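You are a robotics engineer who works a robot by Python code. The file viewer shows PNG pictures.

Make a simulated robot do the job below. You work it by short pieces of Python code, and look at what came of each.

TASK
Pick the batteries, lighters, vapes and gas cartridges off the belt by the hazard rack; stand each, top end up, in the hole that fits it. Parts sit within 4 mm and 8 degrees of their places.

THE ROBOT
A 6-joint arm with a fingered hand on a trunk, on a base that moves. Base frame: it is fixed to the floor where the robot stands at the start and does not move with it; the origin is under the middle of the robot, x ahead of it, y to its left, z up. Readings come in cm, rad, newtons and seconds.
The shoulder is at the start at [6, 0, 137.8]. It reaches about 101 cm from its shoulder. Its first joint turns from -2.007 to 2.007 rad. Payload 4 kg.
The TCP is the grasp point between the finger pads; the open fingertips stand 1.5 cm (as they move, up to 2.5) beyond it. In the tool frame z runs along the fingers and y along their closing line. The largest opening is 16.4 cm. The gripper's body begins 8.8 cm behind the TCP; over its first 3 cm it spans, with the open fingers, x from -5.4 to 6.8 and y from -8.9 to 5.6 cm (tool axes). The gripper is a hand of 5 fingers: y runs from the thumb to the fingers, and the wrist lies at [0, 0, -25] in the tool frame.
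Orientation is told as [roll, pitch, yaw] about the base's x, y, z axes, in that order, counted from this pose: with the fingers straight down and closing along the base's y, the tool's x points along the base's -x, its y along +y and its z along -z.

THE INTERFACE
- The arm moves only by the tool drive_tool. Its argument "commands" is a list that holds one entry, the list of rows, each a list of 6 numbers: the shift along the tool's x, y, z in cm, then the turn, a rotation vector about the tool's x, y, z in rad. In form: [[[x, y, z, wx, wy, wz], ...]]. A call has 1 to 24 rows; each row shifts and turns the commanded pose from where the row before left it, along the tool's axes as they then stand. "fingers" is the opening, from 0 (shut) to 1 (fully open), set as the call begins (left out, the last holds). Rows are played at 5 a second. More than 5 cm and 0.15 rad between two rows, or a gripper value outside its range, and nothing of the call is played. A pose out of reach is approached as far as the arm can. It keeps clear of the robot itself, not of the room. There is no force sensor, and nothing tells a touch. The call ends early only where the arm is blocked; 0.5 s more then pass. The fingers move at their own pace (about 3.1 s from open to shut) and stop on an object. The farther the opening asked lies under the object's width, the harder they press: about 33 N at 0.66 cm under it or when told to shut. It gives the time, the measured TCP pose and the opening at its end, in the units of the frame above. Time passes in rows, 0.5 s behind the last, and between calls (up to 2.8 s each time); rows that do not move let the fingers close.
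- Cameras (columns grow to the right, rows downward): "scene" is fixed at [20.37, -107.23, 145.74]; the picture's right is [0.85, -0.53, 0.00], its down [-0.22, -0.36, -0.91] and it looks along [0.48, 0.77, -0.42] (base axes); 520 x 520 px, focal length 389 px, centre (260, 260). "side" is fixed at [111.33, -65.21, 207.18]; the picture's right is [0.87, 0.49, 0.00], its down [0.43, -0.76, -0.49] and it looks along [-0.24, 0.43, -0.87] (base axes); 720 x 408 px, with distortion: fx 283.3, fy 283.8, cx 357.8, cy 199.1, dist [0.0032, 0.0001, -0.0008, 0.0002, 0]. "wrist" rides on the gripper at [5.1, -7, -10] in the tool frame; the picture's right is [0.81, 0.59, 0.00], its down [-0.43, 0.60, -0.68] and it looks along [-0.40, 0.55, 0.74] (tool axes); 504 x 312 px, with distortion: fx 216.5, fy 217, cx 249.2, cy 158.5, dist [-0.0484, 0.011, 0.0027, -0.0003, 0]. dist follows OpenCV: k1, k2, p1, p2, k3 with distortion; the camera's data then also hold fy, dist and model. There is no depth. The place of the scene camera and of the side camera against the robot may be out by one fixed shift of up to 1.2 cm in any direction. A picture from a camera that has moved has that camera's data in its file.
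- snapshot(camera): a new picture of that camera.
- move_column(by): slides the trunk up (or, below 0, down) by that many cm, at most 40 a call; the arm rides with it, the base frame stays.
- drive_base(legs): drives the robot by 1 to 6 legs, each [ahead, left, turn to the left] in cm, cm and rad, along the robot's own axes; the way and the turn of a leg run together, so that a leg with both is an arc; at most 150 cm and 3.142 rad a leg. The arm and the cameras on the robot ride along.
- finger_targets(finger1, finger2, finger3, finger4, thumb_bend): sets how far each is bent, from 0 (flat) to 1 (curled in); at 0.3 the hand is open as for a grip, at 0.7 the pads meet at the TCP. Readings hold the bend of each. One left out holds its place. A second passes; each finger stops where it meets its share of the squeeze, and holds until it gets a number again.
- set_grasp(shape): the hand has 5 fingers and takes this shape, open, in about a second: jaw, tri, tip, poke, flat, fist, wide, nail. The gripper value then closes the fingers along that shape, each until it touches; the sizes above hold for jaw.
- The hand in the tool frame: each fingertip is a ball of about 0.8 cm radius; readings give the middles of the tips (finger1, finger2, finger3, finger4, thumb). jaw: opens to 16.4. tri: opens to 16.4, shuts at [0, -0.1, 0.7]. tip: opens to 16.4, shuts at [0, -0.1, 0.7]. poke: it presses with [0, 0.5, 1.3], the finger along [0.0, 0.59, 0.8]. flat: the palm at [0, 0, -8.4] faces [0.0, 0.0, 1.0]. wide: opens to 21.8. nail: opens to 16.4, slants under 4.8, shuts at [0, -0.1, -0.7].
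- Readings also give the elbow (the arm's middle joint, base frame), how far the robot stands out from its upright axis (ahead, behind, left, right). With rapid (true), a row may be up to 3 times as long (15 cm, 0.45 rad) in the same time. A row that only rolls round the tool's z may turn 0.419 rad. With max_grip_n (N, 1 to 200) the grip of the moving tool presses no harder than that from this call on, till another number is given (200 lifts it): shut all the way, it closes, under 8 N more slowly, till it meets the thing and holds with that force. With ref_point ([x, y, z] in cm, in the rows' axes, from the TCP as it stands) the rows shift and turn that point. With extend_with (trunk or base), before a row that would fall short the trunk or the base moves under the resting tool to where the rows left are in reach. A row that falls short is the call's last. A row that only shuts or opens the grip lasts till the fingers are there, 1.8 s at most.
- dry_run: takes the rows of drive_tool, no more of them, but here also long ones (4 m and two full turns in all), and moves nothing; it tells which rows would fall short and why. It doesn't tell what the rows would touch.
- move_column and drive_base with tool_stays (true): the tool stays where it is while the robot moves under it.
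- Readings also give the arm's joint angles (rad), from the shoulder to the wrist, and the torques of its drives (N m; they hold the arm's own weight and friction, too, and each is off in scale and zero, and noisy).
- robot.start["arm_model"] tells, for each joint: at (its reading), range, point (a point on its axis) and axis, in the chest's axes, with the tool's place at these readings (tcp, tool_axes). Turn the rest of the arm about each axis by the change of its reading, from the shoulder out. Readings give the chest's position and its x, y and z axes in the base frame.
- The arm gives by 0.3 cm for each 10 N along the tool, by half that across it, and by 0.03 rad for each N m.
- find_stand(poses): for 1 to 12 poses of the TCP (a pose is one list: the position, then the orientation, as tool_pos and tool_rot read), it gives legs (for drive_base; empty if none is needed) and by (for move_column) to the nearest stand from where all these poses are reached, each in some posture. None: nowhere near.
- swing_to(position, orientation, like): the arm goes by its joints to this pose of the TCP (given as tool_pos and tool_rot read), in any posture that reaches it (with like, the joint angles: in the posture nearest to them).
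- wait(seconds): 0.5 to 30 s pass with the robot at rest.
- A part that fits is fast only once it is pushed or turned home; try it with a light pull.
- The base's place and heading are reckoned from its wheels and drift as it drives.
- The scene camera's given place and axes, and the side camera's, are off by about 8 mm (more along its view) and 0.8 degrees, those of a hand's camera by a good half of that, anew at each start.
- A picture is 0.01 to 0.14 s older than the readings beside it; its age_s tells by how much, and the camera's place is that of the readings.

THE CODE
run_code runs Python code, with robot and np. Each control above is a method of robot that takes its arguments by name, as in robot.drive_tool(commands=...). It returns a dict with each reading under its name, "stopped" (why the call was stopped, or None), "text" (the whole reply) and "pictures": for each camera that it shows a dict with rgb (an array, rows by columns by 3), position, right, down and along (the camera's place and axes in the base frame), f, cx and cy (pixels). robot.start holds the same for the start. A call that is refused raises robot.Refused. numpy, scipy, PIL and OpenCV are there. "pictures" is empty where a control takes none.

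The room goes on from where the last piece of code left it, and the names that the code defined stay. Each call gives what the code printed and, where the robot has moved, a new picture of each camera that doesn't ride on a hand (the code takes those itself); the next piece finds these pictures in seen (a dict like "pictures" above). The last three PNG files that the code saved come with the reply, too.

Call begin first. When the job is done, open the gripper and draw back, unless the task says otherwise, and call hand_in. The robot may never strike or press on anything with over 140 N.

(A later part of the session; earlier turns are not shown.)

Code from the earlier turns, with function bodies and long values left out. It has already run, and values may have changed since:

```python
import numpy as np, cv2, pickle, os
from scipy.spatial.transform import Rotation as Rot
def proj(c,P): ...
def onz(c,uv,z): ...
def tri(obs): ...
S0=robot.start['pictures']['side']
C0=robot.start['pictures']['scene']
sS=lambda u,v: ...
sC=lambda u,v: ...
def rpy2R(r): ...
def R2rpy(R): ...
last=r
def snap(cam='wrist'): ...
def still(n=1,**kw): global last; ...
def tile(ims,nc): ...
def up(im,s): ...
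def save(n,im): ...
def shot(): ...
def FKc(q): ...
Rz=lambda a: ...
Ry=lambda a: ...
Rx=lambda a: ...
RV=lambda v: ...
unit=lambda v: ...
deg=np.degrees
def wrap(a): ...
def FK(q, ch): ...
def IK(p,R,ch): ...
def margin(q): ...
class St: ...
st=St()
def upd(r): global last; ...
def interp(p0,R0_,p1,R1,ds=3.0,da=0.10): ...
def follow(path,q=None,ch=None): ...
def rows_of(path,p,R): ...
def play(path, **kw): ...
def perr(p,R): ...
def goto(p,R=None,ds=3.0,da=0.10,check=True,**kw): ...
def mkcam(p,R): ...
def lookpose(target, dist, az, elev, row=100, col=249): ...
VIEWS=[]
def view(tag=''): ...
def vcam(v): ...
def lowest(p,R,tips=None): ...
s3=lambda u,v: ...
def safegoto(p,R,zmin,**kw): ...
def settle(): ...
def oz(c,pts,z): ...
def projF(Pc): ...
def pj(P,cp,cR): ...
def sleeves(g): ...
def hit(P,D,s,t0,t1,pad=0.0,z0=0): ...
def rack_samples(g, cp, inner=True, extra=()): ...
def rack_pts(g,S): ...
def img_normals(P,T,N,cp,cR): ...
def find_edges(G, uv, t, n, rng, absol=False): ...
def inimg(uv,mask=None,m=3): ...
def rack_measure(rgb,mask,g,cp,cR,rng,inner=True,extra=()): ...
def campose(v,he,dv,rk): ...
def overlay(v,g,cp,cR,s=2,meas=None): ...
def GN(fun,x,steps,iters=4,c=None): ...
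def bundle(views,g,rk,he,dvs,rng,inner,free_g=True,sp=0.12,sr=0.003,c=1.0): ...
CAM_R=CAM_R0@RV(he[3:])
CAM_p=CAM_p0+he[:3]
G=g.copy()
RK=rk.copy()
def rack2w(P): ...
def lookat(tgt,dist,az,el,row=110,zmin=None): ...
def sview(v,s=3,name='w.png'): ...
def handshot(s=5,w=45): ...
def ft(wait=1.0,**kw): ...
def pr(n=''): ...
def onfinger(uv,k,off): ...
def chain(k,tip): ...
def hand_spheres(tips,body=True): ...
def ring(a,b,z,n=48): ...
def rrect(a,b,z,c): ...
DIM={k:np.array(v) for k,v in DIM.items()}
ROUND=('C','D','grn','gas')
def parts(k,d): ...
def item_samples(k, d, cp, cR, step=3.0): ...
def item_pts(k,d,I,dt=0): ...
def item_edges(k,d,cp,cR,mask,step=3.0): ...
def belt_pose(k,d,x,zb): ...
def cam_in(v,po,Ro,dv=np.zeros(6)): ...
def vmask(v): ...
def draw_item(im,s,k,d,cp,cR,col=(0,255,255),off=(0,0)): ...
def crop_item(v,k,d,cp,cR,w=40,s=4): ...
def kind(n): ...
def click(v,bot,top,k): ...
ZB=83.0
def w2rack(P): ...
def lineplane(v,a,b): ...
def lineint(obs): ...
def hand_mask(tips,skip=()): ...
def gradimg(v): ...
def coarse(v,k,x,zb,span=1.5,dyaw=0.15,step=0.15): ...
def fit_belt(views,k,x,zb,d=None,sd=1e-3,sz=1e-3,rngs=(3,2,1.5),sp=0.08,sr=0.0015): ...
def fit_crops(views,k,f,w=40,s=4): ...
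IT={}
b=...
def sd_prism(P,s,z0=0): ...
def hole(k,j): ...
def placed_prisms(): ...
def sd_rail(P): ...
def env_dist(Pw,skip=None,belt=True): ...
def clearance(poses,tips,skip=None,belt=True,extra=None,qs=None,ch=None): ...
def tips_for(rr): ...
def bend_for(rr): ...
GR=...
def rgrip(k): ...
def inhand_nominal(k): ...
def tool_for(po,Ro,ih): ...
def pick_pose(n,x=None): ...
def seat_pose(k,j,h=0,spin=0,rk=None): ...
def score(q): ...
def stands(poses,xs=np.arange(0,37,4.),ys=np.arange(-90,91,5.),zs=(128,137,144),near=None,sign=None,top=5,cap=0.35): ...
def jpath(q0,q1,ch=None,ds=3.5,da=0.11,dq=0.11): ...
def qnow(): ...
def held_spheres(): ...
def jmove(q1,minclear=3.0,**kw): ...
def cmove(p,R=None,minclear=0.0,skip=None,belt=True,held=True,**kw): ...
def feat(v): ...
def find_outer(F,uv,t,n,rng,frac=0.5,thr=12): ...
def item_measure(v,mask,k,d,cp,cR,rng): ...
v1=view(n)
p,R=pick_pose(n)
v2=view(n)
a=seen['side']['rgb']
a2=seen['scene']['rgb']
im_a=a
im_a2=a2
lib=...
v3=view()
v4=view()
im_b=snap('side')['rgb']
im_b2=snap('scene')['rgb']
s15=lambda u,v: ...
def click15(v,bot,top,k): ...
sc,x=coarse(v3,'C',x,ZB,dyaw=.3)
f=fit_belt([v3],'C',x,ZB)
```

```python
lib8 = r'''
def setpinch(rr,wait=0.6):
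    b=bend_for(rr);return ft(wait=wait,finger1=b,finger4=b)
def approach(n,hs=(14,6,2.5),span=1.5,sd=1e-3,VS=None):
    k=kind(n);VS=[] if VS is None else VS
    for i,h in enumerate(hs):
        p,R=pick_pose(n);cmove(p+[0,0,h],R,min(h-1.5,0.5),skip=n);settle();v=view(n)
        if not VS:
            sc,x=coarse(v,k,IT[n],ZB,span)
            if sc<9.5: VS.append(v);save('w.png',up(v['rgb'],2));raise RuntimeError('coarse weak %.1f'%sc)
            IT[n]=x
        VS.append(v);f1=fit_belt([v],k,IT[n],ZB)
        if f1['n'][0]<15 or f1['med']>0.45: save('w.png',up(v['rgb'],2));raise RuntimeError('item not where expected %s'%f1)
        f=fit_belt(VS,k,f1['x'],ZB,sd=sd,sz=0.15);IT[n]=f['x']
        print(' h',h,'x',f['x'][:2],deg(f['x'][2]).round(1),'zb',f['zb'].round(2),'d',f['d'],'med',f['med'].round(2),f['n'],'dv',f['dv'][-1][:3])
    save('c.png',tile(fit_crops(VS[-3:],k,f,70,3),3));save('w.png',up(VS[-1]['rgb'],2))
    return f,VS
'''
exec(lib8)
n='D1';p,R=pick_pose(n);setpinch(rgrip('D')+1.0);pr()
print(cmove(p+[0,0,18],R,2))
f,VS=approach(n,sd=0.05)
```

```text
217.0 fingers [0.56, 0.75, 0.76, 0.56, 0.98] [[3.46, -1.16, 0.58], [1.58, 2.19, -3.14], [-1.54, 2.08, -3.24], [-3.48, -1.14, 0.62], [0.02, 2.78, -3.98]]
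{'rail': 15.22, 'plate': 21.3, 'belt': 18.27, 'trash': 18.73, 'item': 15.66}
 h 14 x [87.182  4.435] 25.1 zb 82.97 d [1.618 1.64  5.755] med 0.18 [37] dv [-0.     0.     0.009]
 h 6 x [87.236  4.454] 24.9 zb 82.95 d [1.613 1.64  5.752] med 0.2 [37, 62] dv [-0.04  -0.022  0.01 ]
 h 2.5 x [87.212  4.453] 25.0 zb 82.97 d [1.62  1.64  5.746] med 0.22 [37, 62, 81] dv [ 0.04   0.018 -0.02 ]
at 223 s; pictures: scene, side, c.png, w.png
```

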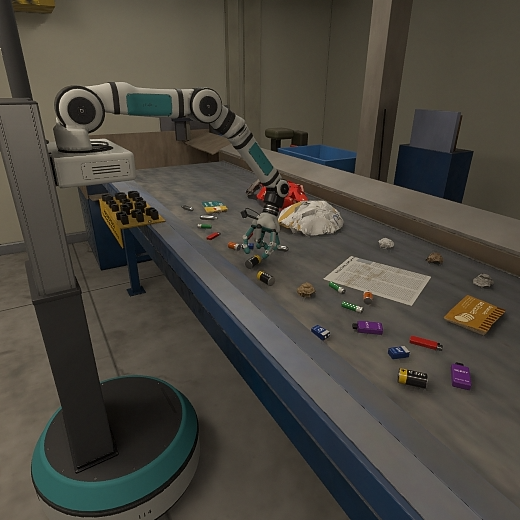

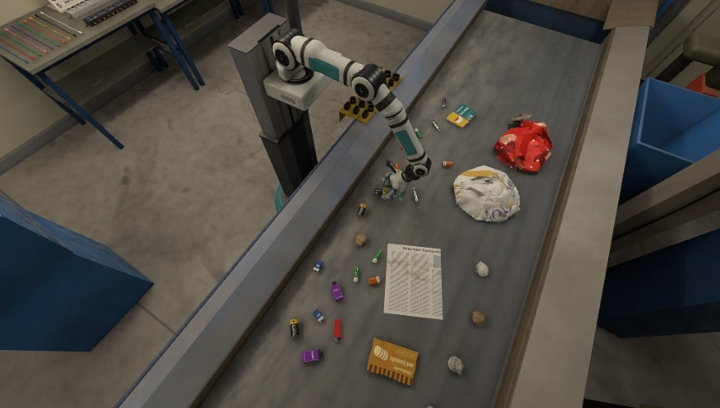

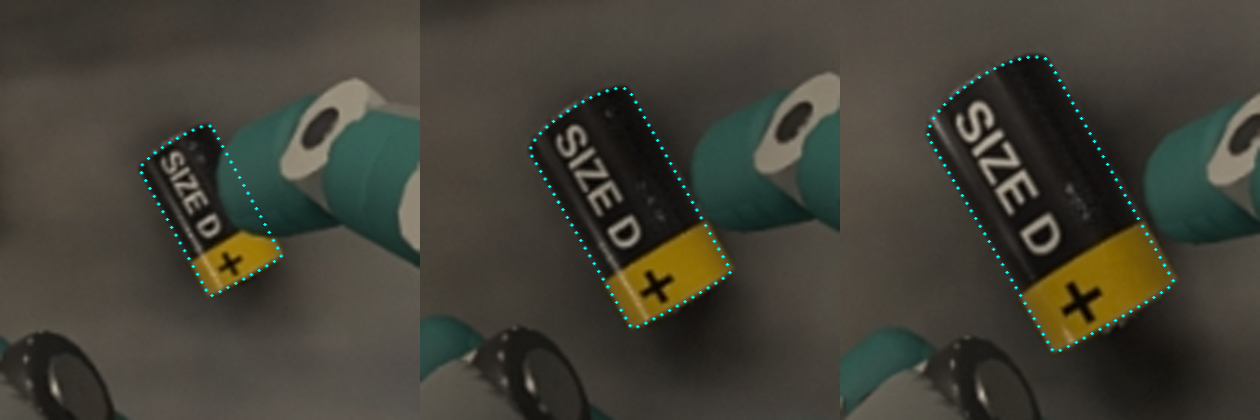

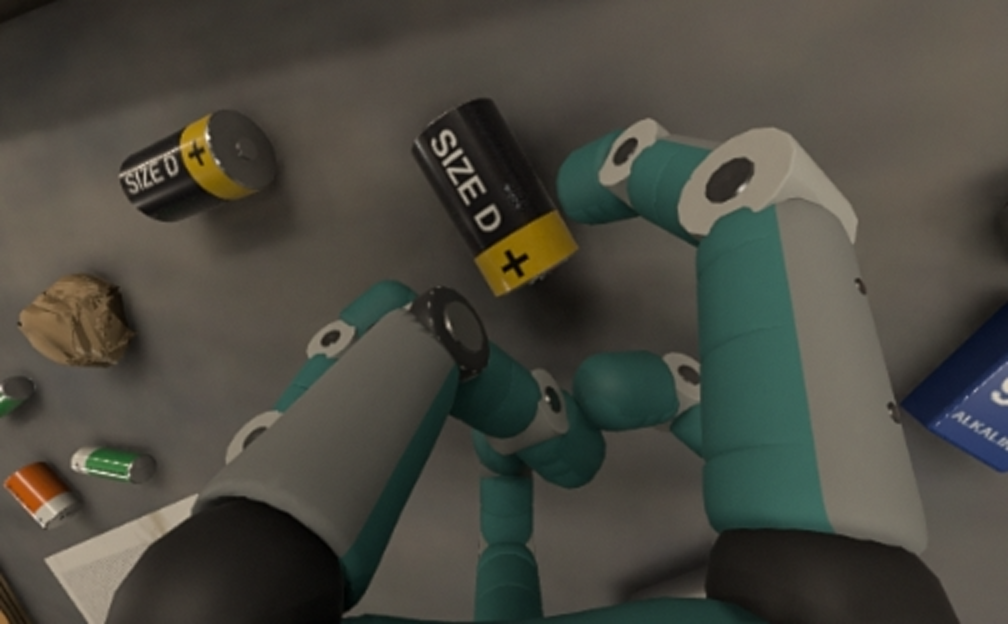

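```python
lib9 = r'''
DIM['D']=np.array([1.625,1.625,5.76])
def relgo(p,R,dv,**kw):
    # go to true pose p,R given that the true present pose is the reading + dv
    return goto(p-dv[:3],RV(-dv[3:])@R,**kw)
def descend(n,f,VS):
    k=kind(n);p,R=tool_for(*belt_pose(k,DIM[k],f['x'],f['zb']),inhand_nominal(k))
    relgo(p,R,f['dv'][-1],ds=1.0);settle();v=view(n);VS.append(v)
    f=fit_belt(VS,k,f['x'],f['zb'],sz=0.1,rngs=(4,3,2));dv=f['dv'][-1]
    p,R=tool_for(*belt_pose(k,DIM[k],f['x'],f['zb']),inhand_nominal(k));e=p-st.p-dv[:3]
    print(' at grasp: err world',e,'tool x',(st.R[:,0]@e).round(3),'n',f['n'][-1],'med',f['med'].round(2))
    return f,e
def fit_hand(v,k,ih,rngs=(5,3,2,1.5),contact=True,d=None,sig=(.5,.15)):
    d=DIM[k] if d is None else d;po0,Ro0=ih;y=np.zeros(6);t1,t4=v['tips'][0],v['tips'][3];mk=vmask(v)
    pose=lambda y:(po0+y[:3],Ro0@RV(y[3:]))
    cam=lambda po,Ro:(Ro.T@(CAM_p-po),Ro.T@CAM_R)
    hz=((t1+t4)/2-po0)@Ro0[:,2]
    for rng in rngs:
        I,m,n=item_measure(v,mk,k,d,*cam(*pose(y)),rng)
        def fun(y):
            po,Ro=pose(y);r=((pj(item_pts(k,d,I),*cam(po,Ro))-m)*n).sum(1)/1.5 if len(I) else np.zeros(0)
            e=[(po+Ro[:,2]*hz-po0-Ro0[:,2]*hz)/sig[0],y[3:5]/sig[1],[y[5]/(0.001 if k in ROUND else 0.05)]]
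            if contact:
                mid=((t1+t4)/2-po)@Ro;e.append([mid[0]/0.15,(mid[1]-(0 if k in ROUND else GR[k][2]))/0.4])
            e=np.concatenate(e);return np.r_[r*3,e],np.r_[np.ones(len(r),bool),np.zeros(len(e),bool)]
        y,H=GN(fun,y,np.full(6,1e-4),3,c=rng*.6)
    r,rb=fun(y);po,Ro=pose(y)
    return dict(ih=(po,Ro),med=np.median(np.abs(r[rb]))/2 if rb.any() else 9,n=len(I),sd=np.sqrt(np.diag(np.linalg.inv(H))),cam=cam(po,Ro))
def ihinfo(h,v):
    po,Ro=h['ih'];a=Ro[:,2];mid=((v['tips'][0]+v['tips'][3])/2-po)@Ro
    return 'tilt %.1f side %.1f spin %.1f pinch in item %s bottom %s med %.2f n %d sd %s'%(deg(np.arctan2(-a[2],a[1])),deg(np.arcsin(a[0])),deg(np.arcsin(Ro[0,1])),mid.round(2),po.round(2),h['med'],h['n'],h['sd'][:5].round(3))
def hcrop(v,k,h,w=80,s=3): return crop_item(v,k,DIM[k],*h['cam'],w,s)
'''
exec(lib9)
f,e=descend('D1',f,VS)
v5=VS[-1];h5=fit_hand(v5,'D',inhand_nominal('D'));print(ihinfo(h5,v5));pr()
if np.abs(e).max()<0.25:
    setpinch(rgrip('D')-0.6,wait=1.0);pr();v6=view();h6=fit_hand(v6,'D',h5['ih']);print(ihinfo(h6,v6),st.p-v5['p'])
    save('c.png',tile([hcrop(v5,'D',h5,80,4),hcrop(v6,'D',h6,80,4)],2))
```

```text
at grasp: err world [ 0.134 -0.09   0.068] tool x -0.139 n 90 med 0.24
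tilt 32.1 side 1.0 spin -0.0 pinch in item [0.13 0.2  4.25] bottom [-0.21 -4.64  3.03] med 0.20 n 90 sd [0.011 0.019 0.017 0.012 0.005]
 225.0 fingers [0.56, 0.75, 0.76, 0.56, 0.99] [[3.46, -1.16, 0.58], [1.58, 2.19, -3.14], [-1.54, 2.08, -3.24], [-3.48, -1.14, 0.62], [0.02, 2.78, -3.98]]
 227.2 fingers [0.63, 0.75, 0.76, 0.63, 1.0] [[2.24, -0.6, 0.72], [1.58, 2.19, -3.14], [-1.54, 2.08, -3.24], [-2.07, -0.59, 0.84], [0.02, 2.78, -3.98]]
tilt 29.4 side 0.2 spin 0.0 pinch in item [ 0.15 -0.11  4.53] bottom [-0.09 -4.6   2.9 ] med 0.17 n 77 sd [0.014 0.023 0.026 0.015 0.007] [-0.01 -0.08  0.03]
at 227 s; pictures: scene, side, c.png
```

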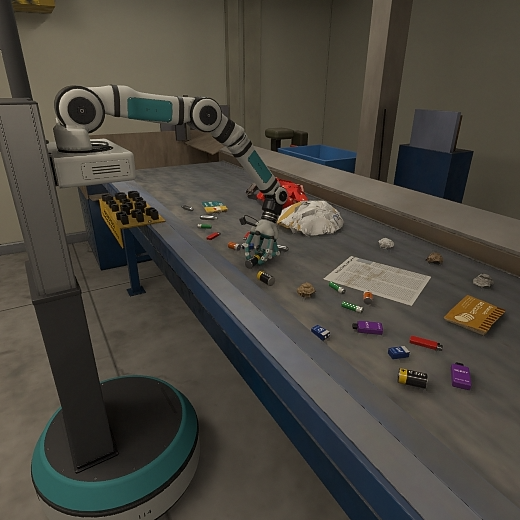

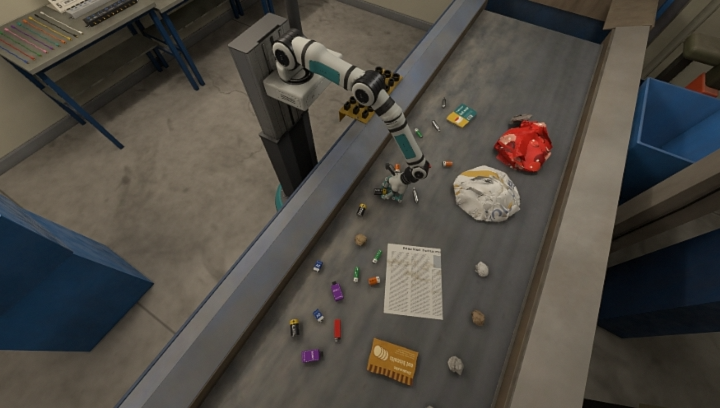

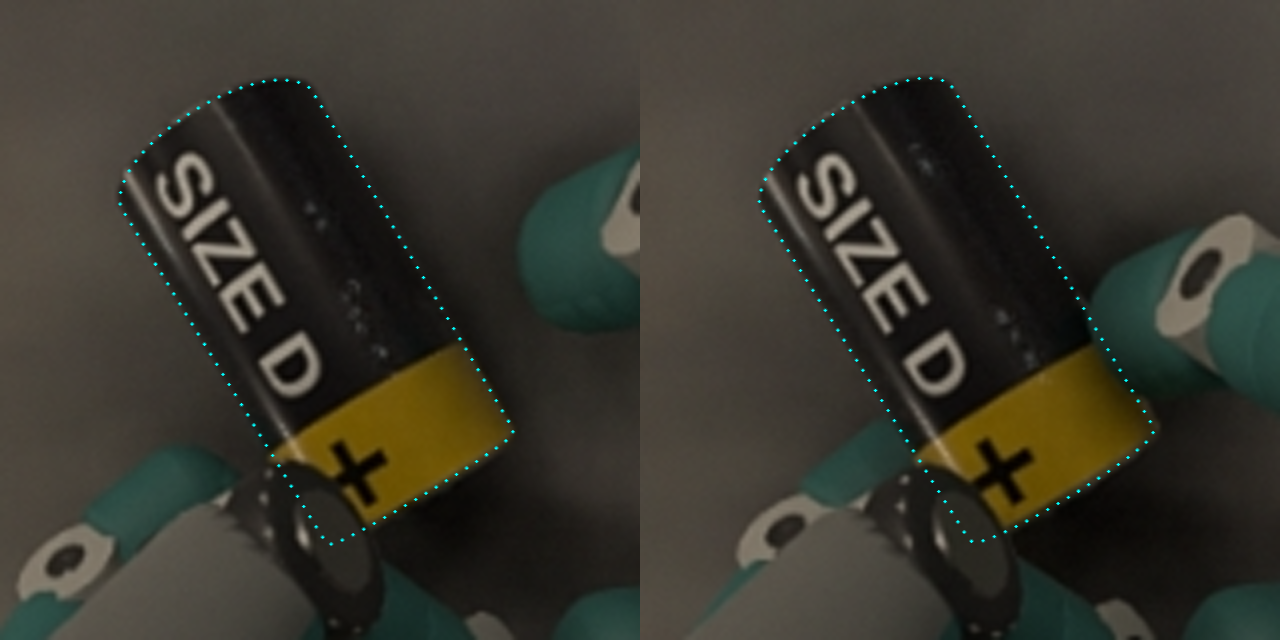

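```python
goto(st.p+[0,0,3],ds=0.8);settle();pr();v7=view();h7=fit_hand(v7,'D',h6['ih'],rngs=(8,5,3,2,1.5));print(ihinfo(h7,v7),last['joint torques'])
upd(robot.wait(seconds=3));v8=view();h8=fit_hand(v8,'D',h7['ih']);print(ihinfo(h8,v8));pr()
save('c.png',tile([hcrop(v7,'D',h7,80,4),hcrop(v8,'D',h8,80,4)],2))
```

```text
228.8 fingers [0.63, 0.75, 0.76, 0.63, 1.0] [[2.24, -0.6, 0.72], [1.58, 2.19, -3.14], [-1.54, 2.08, -3.24], [-2.06, -0.46, 0.76], [0.02, 2.78, -3.98]]
tilt 37.5 side 0.8 spin -0.0 pinch in item [ 0.14 -0.1   4.54] bottom [-0.11 -4.19  3.42] med 0.11 n 71 sd [0.011 0.019 0.022 0.013 0.006] [-0.43, -25.13, 0.66, -6.85, -0.11, 1.16, 0.16]
tilt 36.3 side 0.3 spin -0.0 pinch in item [ 0.16 -0.05  4.54] bottom [-0.1  -4.22  3.39] med 0.12 n 73 sd [0.019 0.019 0.043 0.012 0.006]
 231.8 fingers [0.63, 0.75, 0.76, 0.63, 1.0] [[2.24, -0.6, 0.72], [1.58, 2.19, -3.14], [-1.54, 2.08, -3.24], [-2.06, -0.46, 0.76], [0.02, 2.78, -3.98]]
at 232 s; pictures: scene, side, c.png
```

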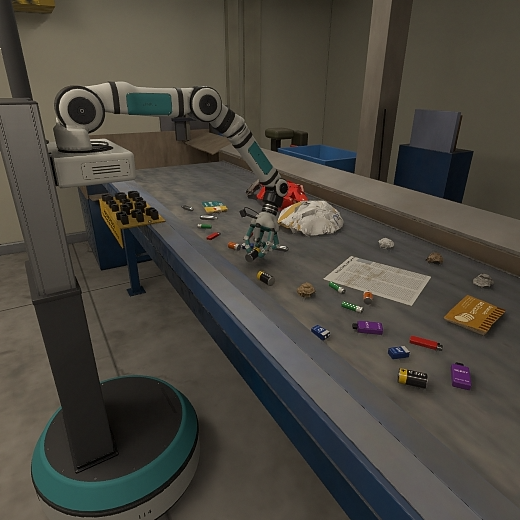

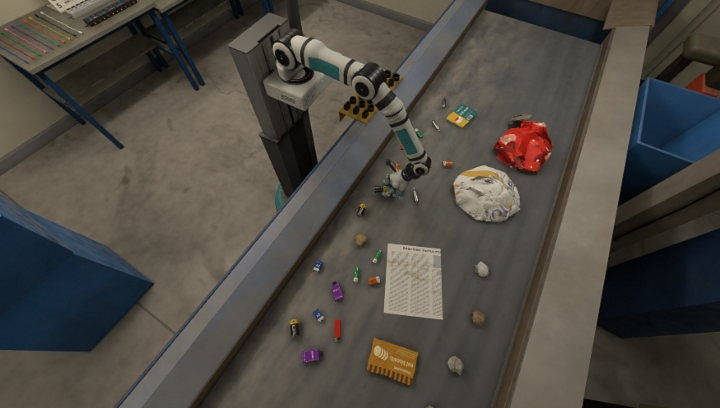

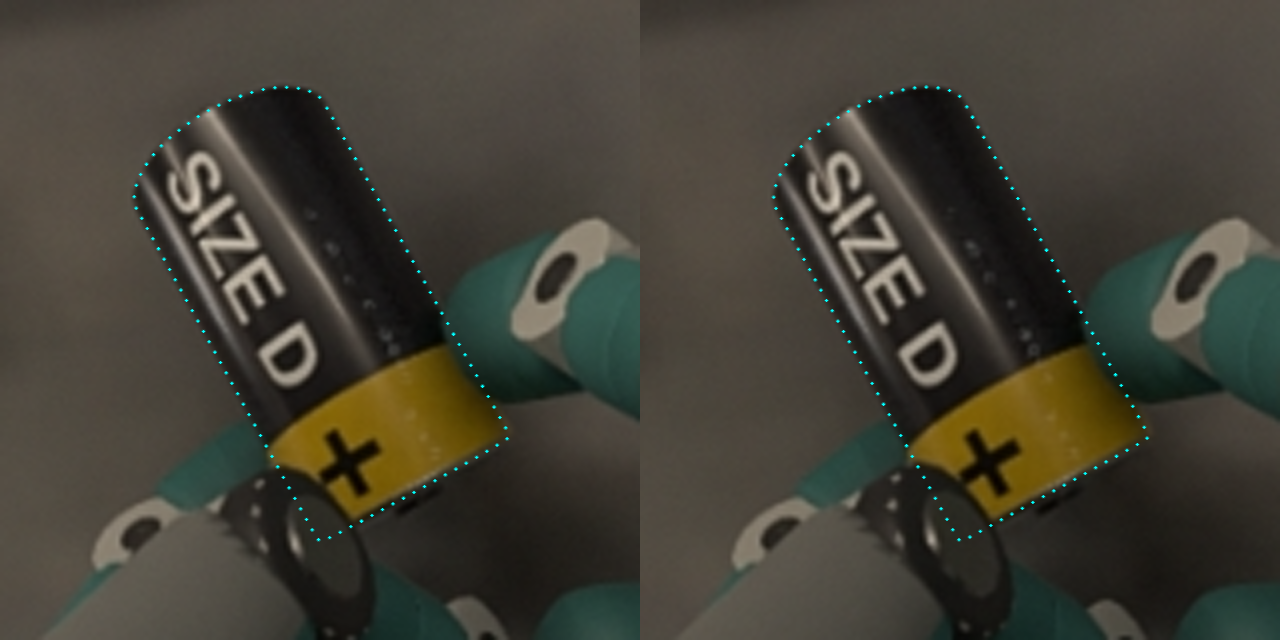

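```python
HELD=dict(k='D',n='D1',ih=h8['ih']);IT.pop('D1')
goto(st.p+[0,0,22],ds=2.0)
def place_poses(k,j,ih,hs=(0,14)): return [tool_for(*seat_pose(k,j,h),ih) for h in hs]
PP=place_poses('D',2,HELD['ih'])
for cap in (0.3,0.45,0.7):
  for sgn in (0,1):
    for s in stands(PP,xs=np.arange(-16,33,4.),ys=np.arange(-20,121,5.),zs=(130,137.8,144),sign=sgn,top=1,cap=cap): print(cap,np.round(s[1],2),s[2:],)
print(st.q)
```

```text
0.3 0.3 (array([ 24. ,  15. , 137.8,   0. ]), 0, array([-1.346,  1.12 ,  0.   ,  1.486, -1.357,  0.944,  2.482]))
0.3 0.3 (array([ 24. ,  15. , 137.8,   0. ]), 1, array([-1.346,  1.12 ,  0.   ,  1.486,  1.785, -0.944, -0.66 ]))
0.45 0.45 (array([  8.,  20., 130.,   0.]), 0, array([-1.057,  0.965,  0.   ,  1.534, -1.489,  0.8  ,  2.314]))
0.45 0.46 (array([ 12. ,  30. , 137.8,   0. ]), 1, array([-1.027,  0.985,  0.   ,  1.838,  1.311, -0.816, -0.377]))
0.7 0.53 (array([ -4.,  20., 130.,   0.]), 0, array([-0.896,  1.116,  0.   ,  1.218, -1.423,  0.713,  2.058]))
0.7 0.56 (array([  4.,  35., 144.,   0.]), 1, array([-0.832,  1.155,  0.   ,  1.709,  1.068, -0.777, -0.295]))
[ 0.066  0.939  0.     1.372 -0.265  1.34  -0.361]
at 234 s; pictures: scene, side
```

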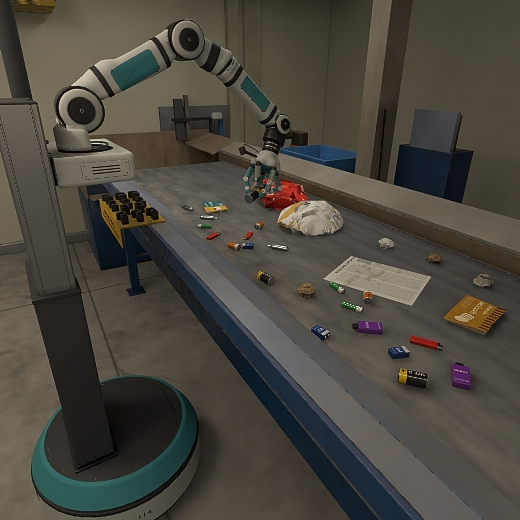

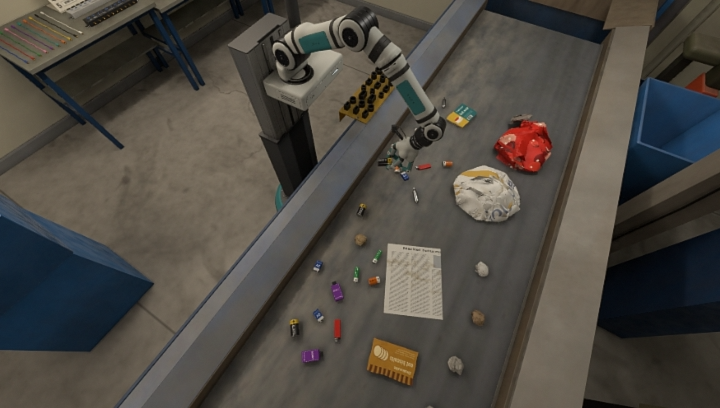

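```python
lib10 = r'''
def drive_to(x,y):
    d=Rz(-st.base[2])[:2,:2]@(np.array([x,y])-st.base[:2])
    if np.linalg.norm(d)<2: return
    # the hand rides along: test its way
    D=np.r_[x-st.base[0],y-st.base[1],0];poses=[(st.p+D*t,st.R) for t in np.linspace(0,1,25)]
    cl=clearance(poses,st.tips,extra=held_spheres())
    if min(cl.values())<4: raise RuntimeError('drive too close %s'%cl)
    assert x<=38.5 and st.ch[2]>134
    turn=-st.ch[3] if abs(st.ch[3])>0.015 else 0
    r=upd(robot.drive_base(legs=[[float(d[0]),float(d[1]),float(turn)]]))
    if r['stopped']: raise RuntimeError(r['text'])
def upright(R):
    ax=np.cross(R[:,2],[0,0,-1.]);s=np.linalg.norm(ax)
    return R if s<1e-6 else RV(ax/s*np.arctan2(s,-R[2,2]))@R
def carry(j,h=10,sx=16):
    k=HELD['k'];p,R=tool_for(*seat_pose(k,j,h),HELD['ih']);sy=p[1]-53
    if st.p[2]<ZB+20: cmove(np.r_[st.p[:2],ZB+21],minclear=-2,held=False,skip=HELD['n'],ds=2.0)
    q=qnow();q1=q.copy();q1[[1,3,4,5]]=[0.62,1.55,0,np.pi-0.62-1.55];q1[6]=np.clip(q[6]+q[4]*0.6,-2.8,2.8)
    jmove(q1)
    chs=np.array([sx,sy,st.ch[2],0.]);qc=IK(np.r_[p[:2]+[4,0],121],upright(R),chs)[0]
    jmove(qc);drive_to(sx,sy)
    print(' carry',cmove(p+[0,0,3],R,minclear=2.5),st.q);cmove(p,R,minclear=2.5);settle()
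def item_mask(k,ih,pad=5):
    m=np.zeros((312,504),np.uint8);po,Ro=ih
    for P in parts(k,DIM[k]): cv2.fillConvexPoly(m,cv2.convexHull(np.round(pj(P@Ro.T+po,CAM_p,CAM_R)).astype(np.int32)),1)
    return cv2.dilate(m,np.ones((2*pad+1,2*pad+1)))>0
def fit_rack(v,rk0,rngs=(6,4,2.5,1.5),extra_mask=None):
    mk=vmask(v) if extra_mask is None else vmask(v)|extra_mask;y=np.zeros(6);sg=np.r_[1.0,1.0,0.25,0.003,0.003,0.01]
    c0=v['p'].copy()
    def rkof(y):
        Rr=RV(y[3:]);return np.r_[c0+Rr@(rk0[:3]-c0)+y[:3],Rot.from_matrix(Rr@RV(rk0[3:])).as_rotvec()]
    def cam(y):
        r_=rkof(y);return cam_in(v,r_[:3],RV(r_[3:]))
    for rng in rngs:
        S,m,n=rack_measure(v['rgb'],mk,G,*cam(y),rng,False,placed_prisms());P=rack_pts(G,S)
        def fun(y):
            r=((pj(P,*cam(y))-m)*n).sum(1);return np.r_[r*1.5,y/sg],np.r_[np.ones(len(r),bool),np.zeros(6,bool)]
        y,H=GN(fun,y,np.full(6,1e-4),3,c=rng*.4)
    r,rb=fun(y);r=np.abs(r[rb])/1.5
    return dict(rk=rkof(y),y=y,med=np.median(r),inl=(r<0.6).mean(),n=len(S),cam=cam(y),sd=np.sqrt(np.diag(np.linalg.inv(H))),uv=pj(P,*cam(y)))
def rack_img(v,fr,h=None,k=None,j=None,s=3):
    im=up((255*(v['rgb']/255.)**0.7).astype(np.uint8),s).copy()
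    for u in fr['uv']: cv2.circle(im,tuple(np.round(((u+.5)*s-.5)*8).astype(int)),8,(255,0,0),-1,cv2.LINE_AA,3)
    if h is not None: draw_item(im,s,k,DIM[k],*h['cam'])
    return im
'''
exec(lib10)
carry(2)
v=view();h=fit_hand(v,'D',HELD['ih']);print(ihinfo(h,v));fr=fit_rack(v,RK,extra_mask=item_mask('D',h['ih']));print({a:fr[a] for a in ('rk','y','med','inl','n','sd')})
save('w.png',rack_img(v,fr,h,'D'))
```

```text
carry {'rail': 12.39, 'plate': 11.89, 'belt': 38.47, 'sleeve': 9.79, 'trash': 39.25, 'item': 36.87} [-1.203  0.82   0.     1.634 -1.351  0.89   2.279]
tilt 39.7 side 0.2 spin -0.0 pinch in item [ 0.19 -0.01  4.62] bottom [-0.12 -4.09  3.69] med 0.19 n 72 sd [0.019 0.02  0.046 0.012 0.006]
{'rk': array([56.871, 52.916, 96.843,  0.003,  0.002, -0.043]), 'y': array([ 0.185, -0.151,  0.133,  0.002,  0.001, -0.003]), 'med': np.float64(0.10789879881712304), 'inl': np.float64(0.9746835443037974), 'n': 79, 'sd': array([0.044, 0.037, 0.05 , 0.002, 0.002, 0.002])}
at 246 s; pictures: scene, side, w.png
```

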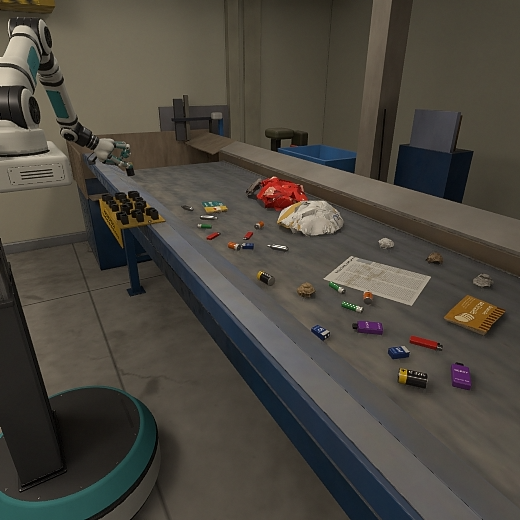

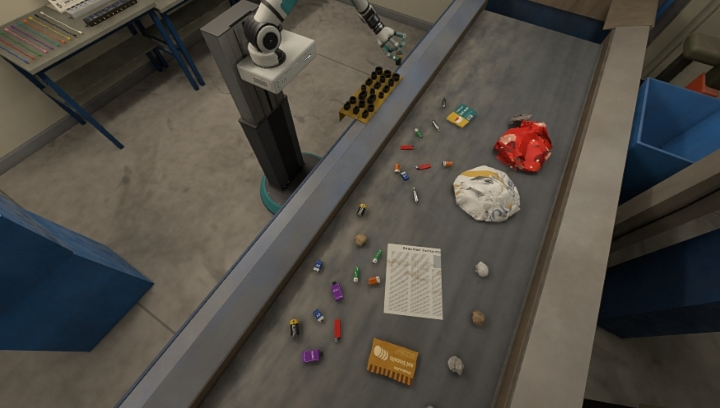

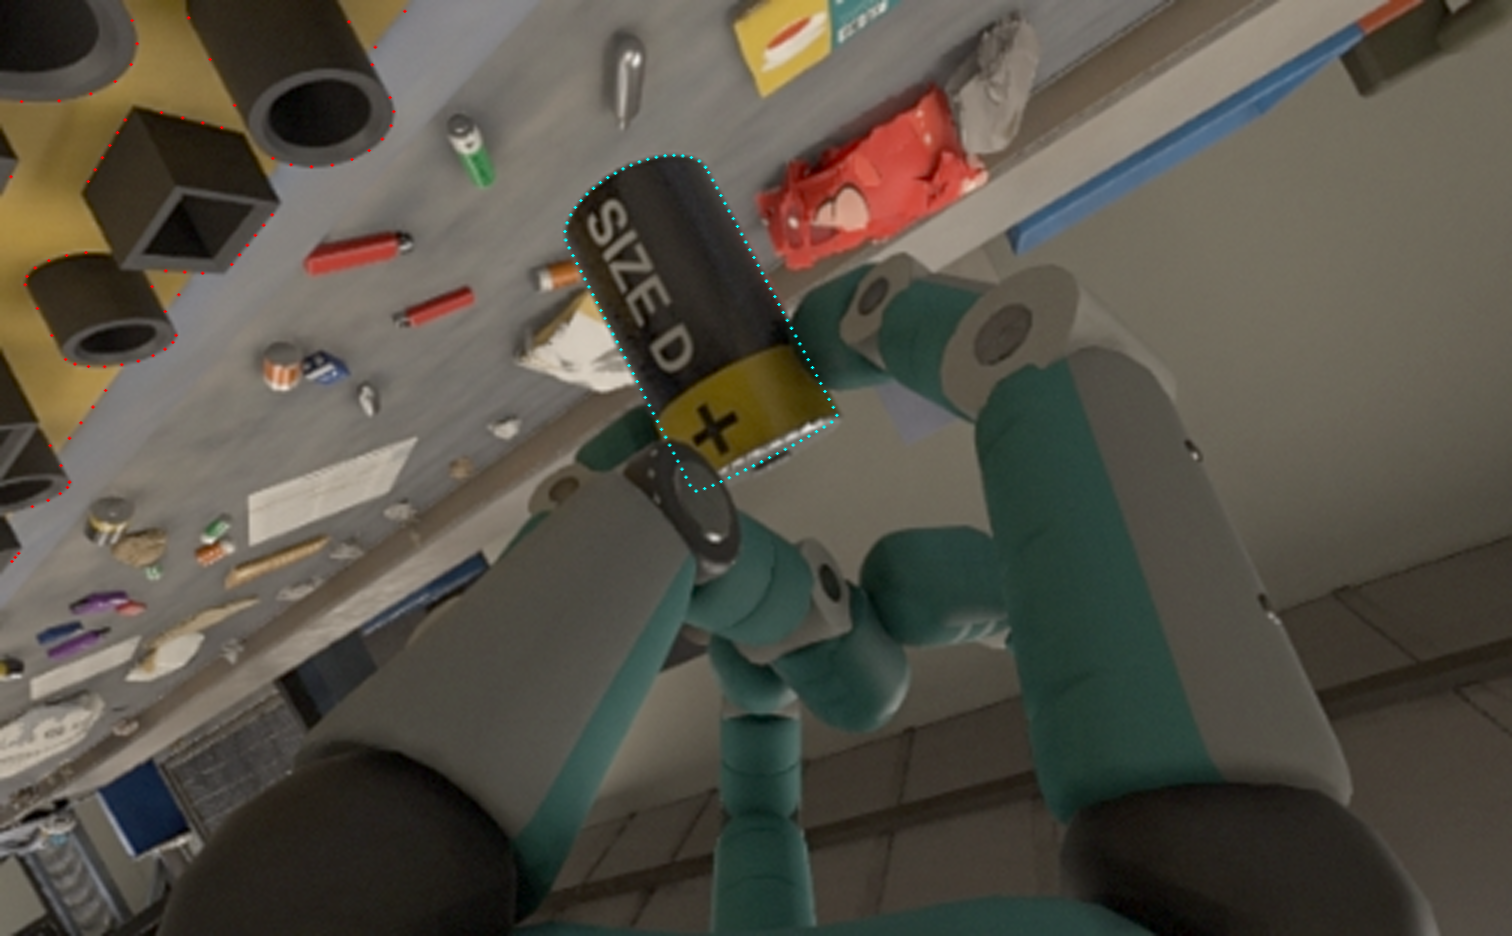

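```python
lib11 = r'''
def measure(j,upd_ih=True,rngs=(4,2.5,1.5),hr=(4,2.5,1.5),show=True):
    k=HELD['k'];v=view('place');h=fit_hand(v,k,HELD['ih'],rngs=hr,sig=(.25,.08))
    fr=fit_rack(v,HELD.get('rk',RK),rngs,extra_mask=item_mask(k,h['ih']))
    good=fr['inl']>0.75 and fr['n']>25
    if good: HELD['rk']=fr['rk']
    if upd_ih and h['n']>20 and h['med']<0.5: HELD['ih']=h['ih']
    rk_=HELD.get('rk',RK);ps,Rs=seat_pose(k,j,0,rk=rk_);Rr=RV(rk_[3:]);po=st.p+st.R@h['ih'][0];Ro=st.R@h['ih'][1]
    e=(po-ps)@Rr;a=Ro[:,2]@Rr;sp=Ro[:,0]@Rr
    print('  bottom rel. seat',e.round(2),'lean',deg(a[:2]).round(1),'spin',deg(-sp[0]).round(1),'| rack n',fr['n'],'inl',fr['inl'].round(2),'y',fr['y'][:3].round(2),'|',ihinfo(h,v)[:-40])
    if show: save('w.png',rack_img(v,fr,h,k,s=2))
    return dict(v=v,h=h,fr=fr,e=e,lean=deg(a[:2]),good=good)
def hover(j,h,off=(0,0),minclear=0.1,**kw):
    k=HELD['k'];ps,Rs=seat_pose(k,j,h,rk=HELD.get('rk',RK));p,R=tool_for(ps+np.r_[off,0],Rs,HELD['ih'])
    cl=cmove(p,R,minclear=minclear,held=False,**kw);settle();return cl
'''
exec(lib11)
HELD['ih']=h['ih'];HELD['rk']=fr['rk']
hover(2,5.5,ds=1.5);m=measure(2)
hover(2,3.2,ds=1.0);m=measure(2)
save('w.png',rack_img(m['v'],m['fr'],m['h'],'D'))
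```

```text
bottom rel. seat [ 0.23 -0.06  5.48] lean [-3.8  1.6] spin -0.1 | rack n 102 inl 0.95 y [-0.19  0.09 -0.1 ] | tilt 43.4 side 1.8 spin -0.1 pinch in item [ 0.09 -0.23  4.57] bottom [-0.14 -4.    3.72] med 0.13
  bottom rel. seat [-0.18 -0.02  3.44] lean [-1.8  0.2] spin -0.1 | rack n 108 inl 0.97 y [ 0.1  -0.03  0.05] | tilt 45.3 side 1.8 spin -0.2 pinch in item [ 0.04 -0.41  4.53] bottom [-0.09 -4.    3.67] med 0.29
at 249 s; pictures: scene, side, w.png
```

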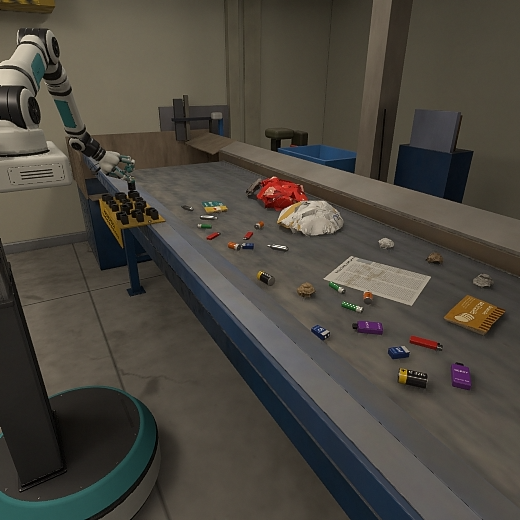

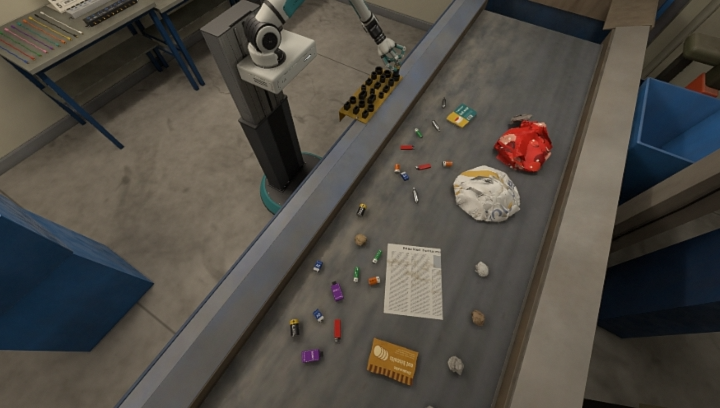

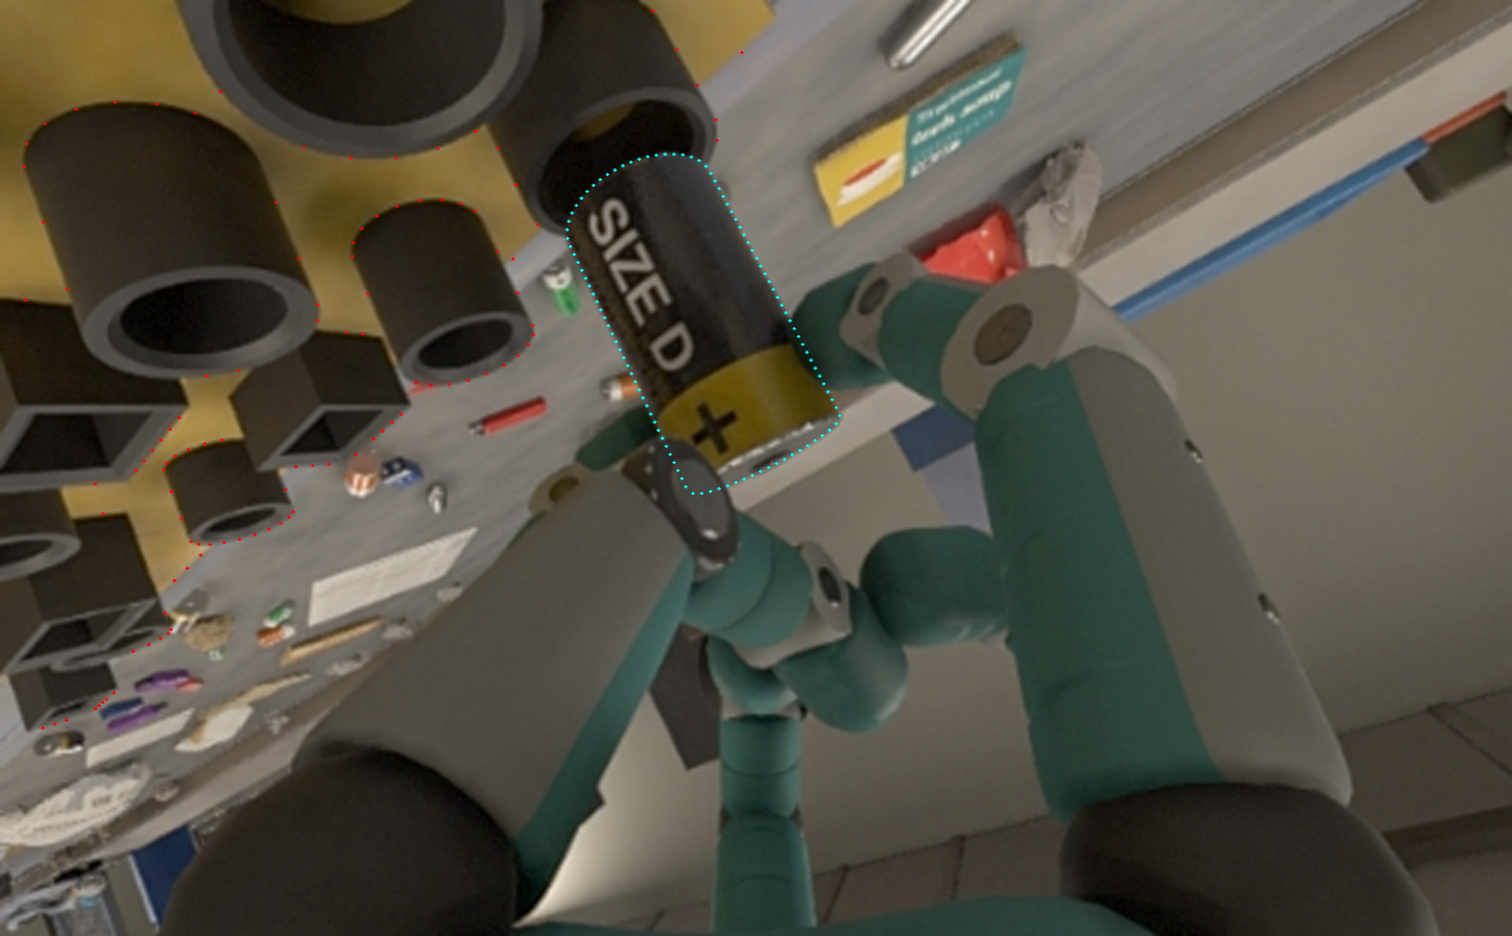

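```python
lib9=lib9.replace("e.append([mid[0]/0.15,(mid[1]-(0 if k in ROUND else GR[k][2]))/0.4])","e.append([mid[0]/0.1,mid[1]/0.04 if k in ROUND else (mid[1]-PINY[0])/PINY[1]])").replace("np.r_[r*3,e]","np.r_[r*2,e]").replace("np.abs(r[rb]))/2 if","np.abs(r[rb]))*.75 if").replace("c=rng*.6","c=rng*.4")
PINY=[0.2,0.3];exec(lib9)
for vv in [v6,v7,v8]+VIEWS[-3:]:
    print(ihinfo(fit_hand(vv,'D',h8['ih']),vv))
HELD['ih']=fit_hand(VIEWS[-2],'D',h8['ih'])['ih']
hover(2,3.1,ds=1.0);m=measure(2,upd_ih=False)
```

```text
tilt 28.3 side -0.0 spin -0.0 pinch in item [ 0.18 -0.03  4.56] bottom [-0.09 -4.62  2.92] med 0.13 n 78 sd [0.022 0.025 0.04  0.014 0.009]
tilt 35.7 side 0.3 spin -0.0 pinch in item [ 0.17 -0.    4.56] bottom [-0.1  -4.24  3.4 ] med 0.14 n 74 sd [0.027 0.025 0.063 0.014 0.008]
tilt 35.6 side 0.1 spin -0.0 pinch in item [ 0.17 -0.    4.56] bottom [-0.1  -4.24  3.39] med 0.14 n 75 sd [0.027 0.025 0.063 0.014 0.008]
tilt 39.7 side 0.3 spin -0.1 pinch in item [ 0.18 -0.01  4.63] bottom [-0.12 -4.09  3.69] med 0.20 n 72 sd [0.029 0.03  0.069 0.017 0.009]
tilt 40.9 side 1.4 spin -0.1 pinch in item [ 0.13 -0.02  4.64] bottom [-0.16 -4.05  3.76] med 0.16 n 68 sd [0.033 0.031 0.072 0.018 0.011]
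tilt 32.8 side -0.9 spin -0.1 pinch in item [ 0.13 -0.01  4.51] bottom [ 0.03 -4.33  3.17] med 0.55 n 69 sd [0.021 0.034 0.04  0.014 0.008]
  bottom rel. seat [-0.03  0.06  3.08] lean [ 0.3 -0.1] spin 0.0 | rack n 88 inl 0.95 y [-0.03  0.08 -0.05] | tilt 41.1 side 1.3 spin -0.1 pinch in item [ 0.13 -0.03  4.7 ] bottom [-0.15 -4.08  3.8 ] med 0.22
at 250 s; pictures: scene, side, w.png
```

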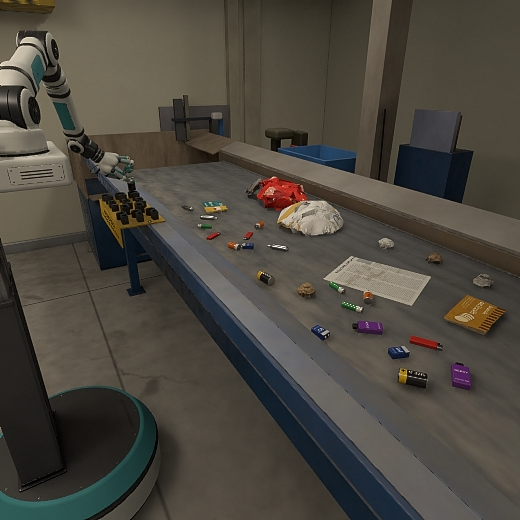

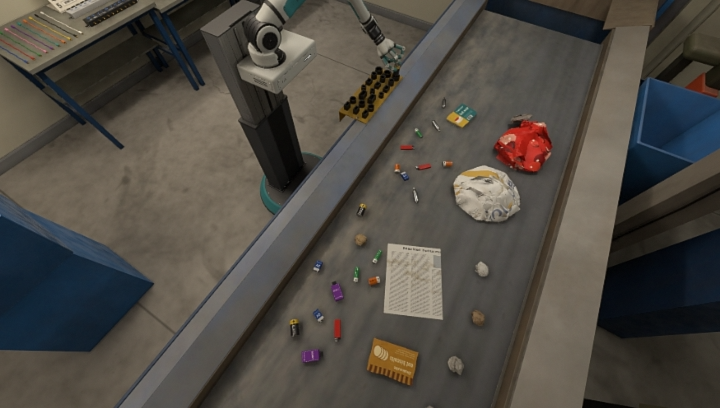

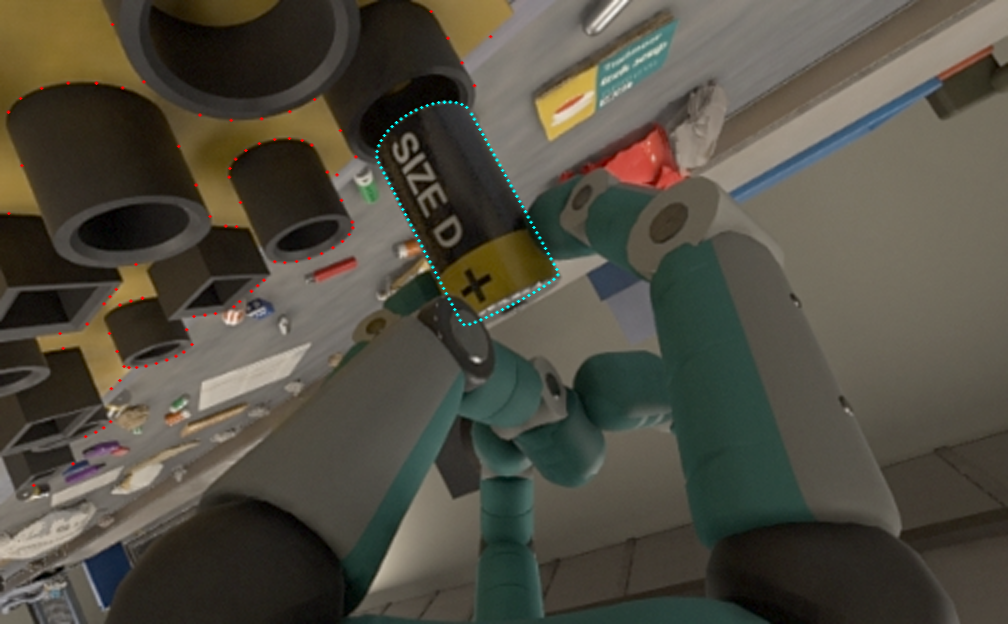

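```python
lib12 = r'''
def occl_mask(v,rk_,k,j,hnow):
    cp,cR=cam_in(v,rk_[:3],RV(rk_[3:]));m=np.zeros((312,504),np.uint8);t=hole(k,j);d0=np.hypot(t[1]-cp[0],t[2]-cp[1])
    for s in sleeves(G)+placed_prisms():
        own=(len(s)>6 and s[6:]==t[6:])
        if (own and hnow<t[5]+0.1) or (not own and np.hypot(s[1]-cp[0],s[2]-cp[1])<d0):
            P=np.vstack([ring(s[3],s[3],z,24) if s[0]=='c' else rrect(s[3],s[4],z,.02) for z in (0,s[5])])+[s[1],s[2],0]
            Pc=(P-cp)@cR;P=P[(Pc[:,2]>1)&(np.hypot(Pc[:,0],Pc[:,1])<1.7*Pc[:,2])]
            if len(P)>3: cv2.fillConvexPoly(m,cv2.convexHull(np.round(pj(P,cp,cR)).astype(np.int32)),1)
    return cv2.dilate(m,np.ones((5,5)))>0
def measure(j,upd_ih=False,rngs=(4,2.5,1.5),hr=(3,2,1.5),show=True):
    k=HELD['k'];v=view('place')
    fr=fit_rack(v,HELD.get('rk',RK),rngs,extra_mask=item_mask(k,HELD['ih'],6))
    good=fr['inl']>0.75 and fr['n']>25
    if good: HELD['rk']=fr['rk']
    rk_=HELD.get('rk',RK);ps,Rs=seat_pose(k,j,0,rk=rk_);Rr=RV(rk_[3:])
    e0=(st.p+st.R@HELD['ih'][0]-ps)@Rr
    v2=dict(v);v2['mask']=vmask(v)|occl_mask(v,rk_,k,j,e0[2])
    h=fit_hand(v2,k,HELD['ih'],rngs=hr,sig=(.25,.08));mv=(st.R@(h['ih'][0]-HELD['ih'][0]))@Rr
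    if upd_ih and h['n']>20 and h['med']<0.4: HELD['ih']=h['ih']
    po=st.p+st.R@h['ih'][0];Ro=st.R@h['ih'][1]
    e=(po-ps)@Rr;a=Ro[:,2]@Rr;sp=Ro[:,0]@Rr
    print('  e0',e0.round(2),'slip',mv.round(2),'lean',deg(a[:2]).round(1),'spin',deg(-sp[0]).round(1),'| rack n',fr['n'],'inl',fr['inl'].round(2),'y',fr['y'][:3].round(2),'|',ihinfo(h,v).split(' sd')[0])
    if show: save('w.png',rack_img(v,fr,h,k,s=2))
    return dict(v=v,h=h,fr=fr,e=e,e0=e0,mv=mv,lean=deg(a[:2]),good=good)
def sink(dz,dxy=(0,0),ds=0.4):
    goto(st.p+np.r_[dxy,-dz],ds=ds);settle()
'''
exec(lib12)
print(last['joint torques'])
sink(1.4);m=measure(2);print(last['joint torques']);save('w1.png',rack_img(m['v'],m['fr'],m['h'],'D',s=2))
if abs(m['e'][2]-1.7)<0.25:
    sink(m['e'][2]-0.35);m=measure(2);print(last['joint torques']);pr()
```

```text
[-0.41, -23.46, 0.58, -7.45, -0.47, 1.1, 0.19]
  e0 [0.   0.16 1.71] slip [-0.07 -0.07  0.17] lean [1.1 0.6] spin -0.0 | rack n 84 inl 0.9 y [-0.11 -0.17 -0.04] | tilt 40.3 side 2.0 spin -0.1 pinch in item [ 0.08 -0.01  4.51] bottom [-0.23 -3.96  3.6 ] med 0.18 n 36
[-0.36, -24.54, 0.28, -7.33, -0.48, 0.95, 0.17]
  e0 [0.04 0.13 0.15] slip [ 0.04 -0.13  0.15] lean [-1.1  1.5] spin -0.0 | rack n 64 inl 0.94 y [0.18 0.21 0.09] | tilt 42.4 side 2.8 spin -0.2 pinch in item [ 0.01 -0.    4.43] bottom [-0.28 -3.91  3.7 ] med 0.18 n 22
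[-0.36, -24.92, 0.47, -7.37, -0.51, 1.0, 0.18]
 253.3 fingers [0.63, 0.75, 0.76, 0.63, 1.0] [[2.09, -0.75, 0.74], [1.58, 2.19, -3.14], [-1.54, 2.08, -3.24], [-2.19, -0.53, 0.69], [0.02, 2.78, -3.98]]
at 253 s; pictures: scene, side, w1.png, w.png
```

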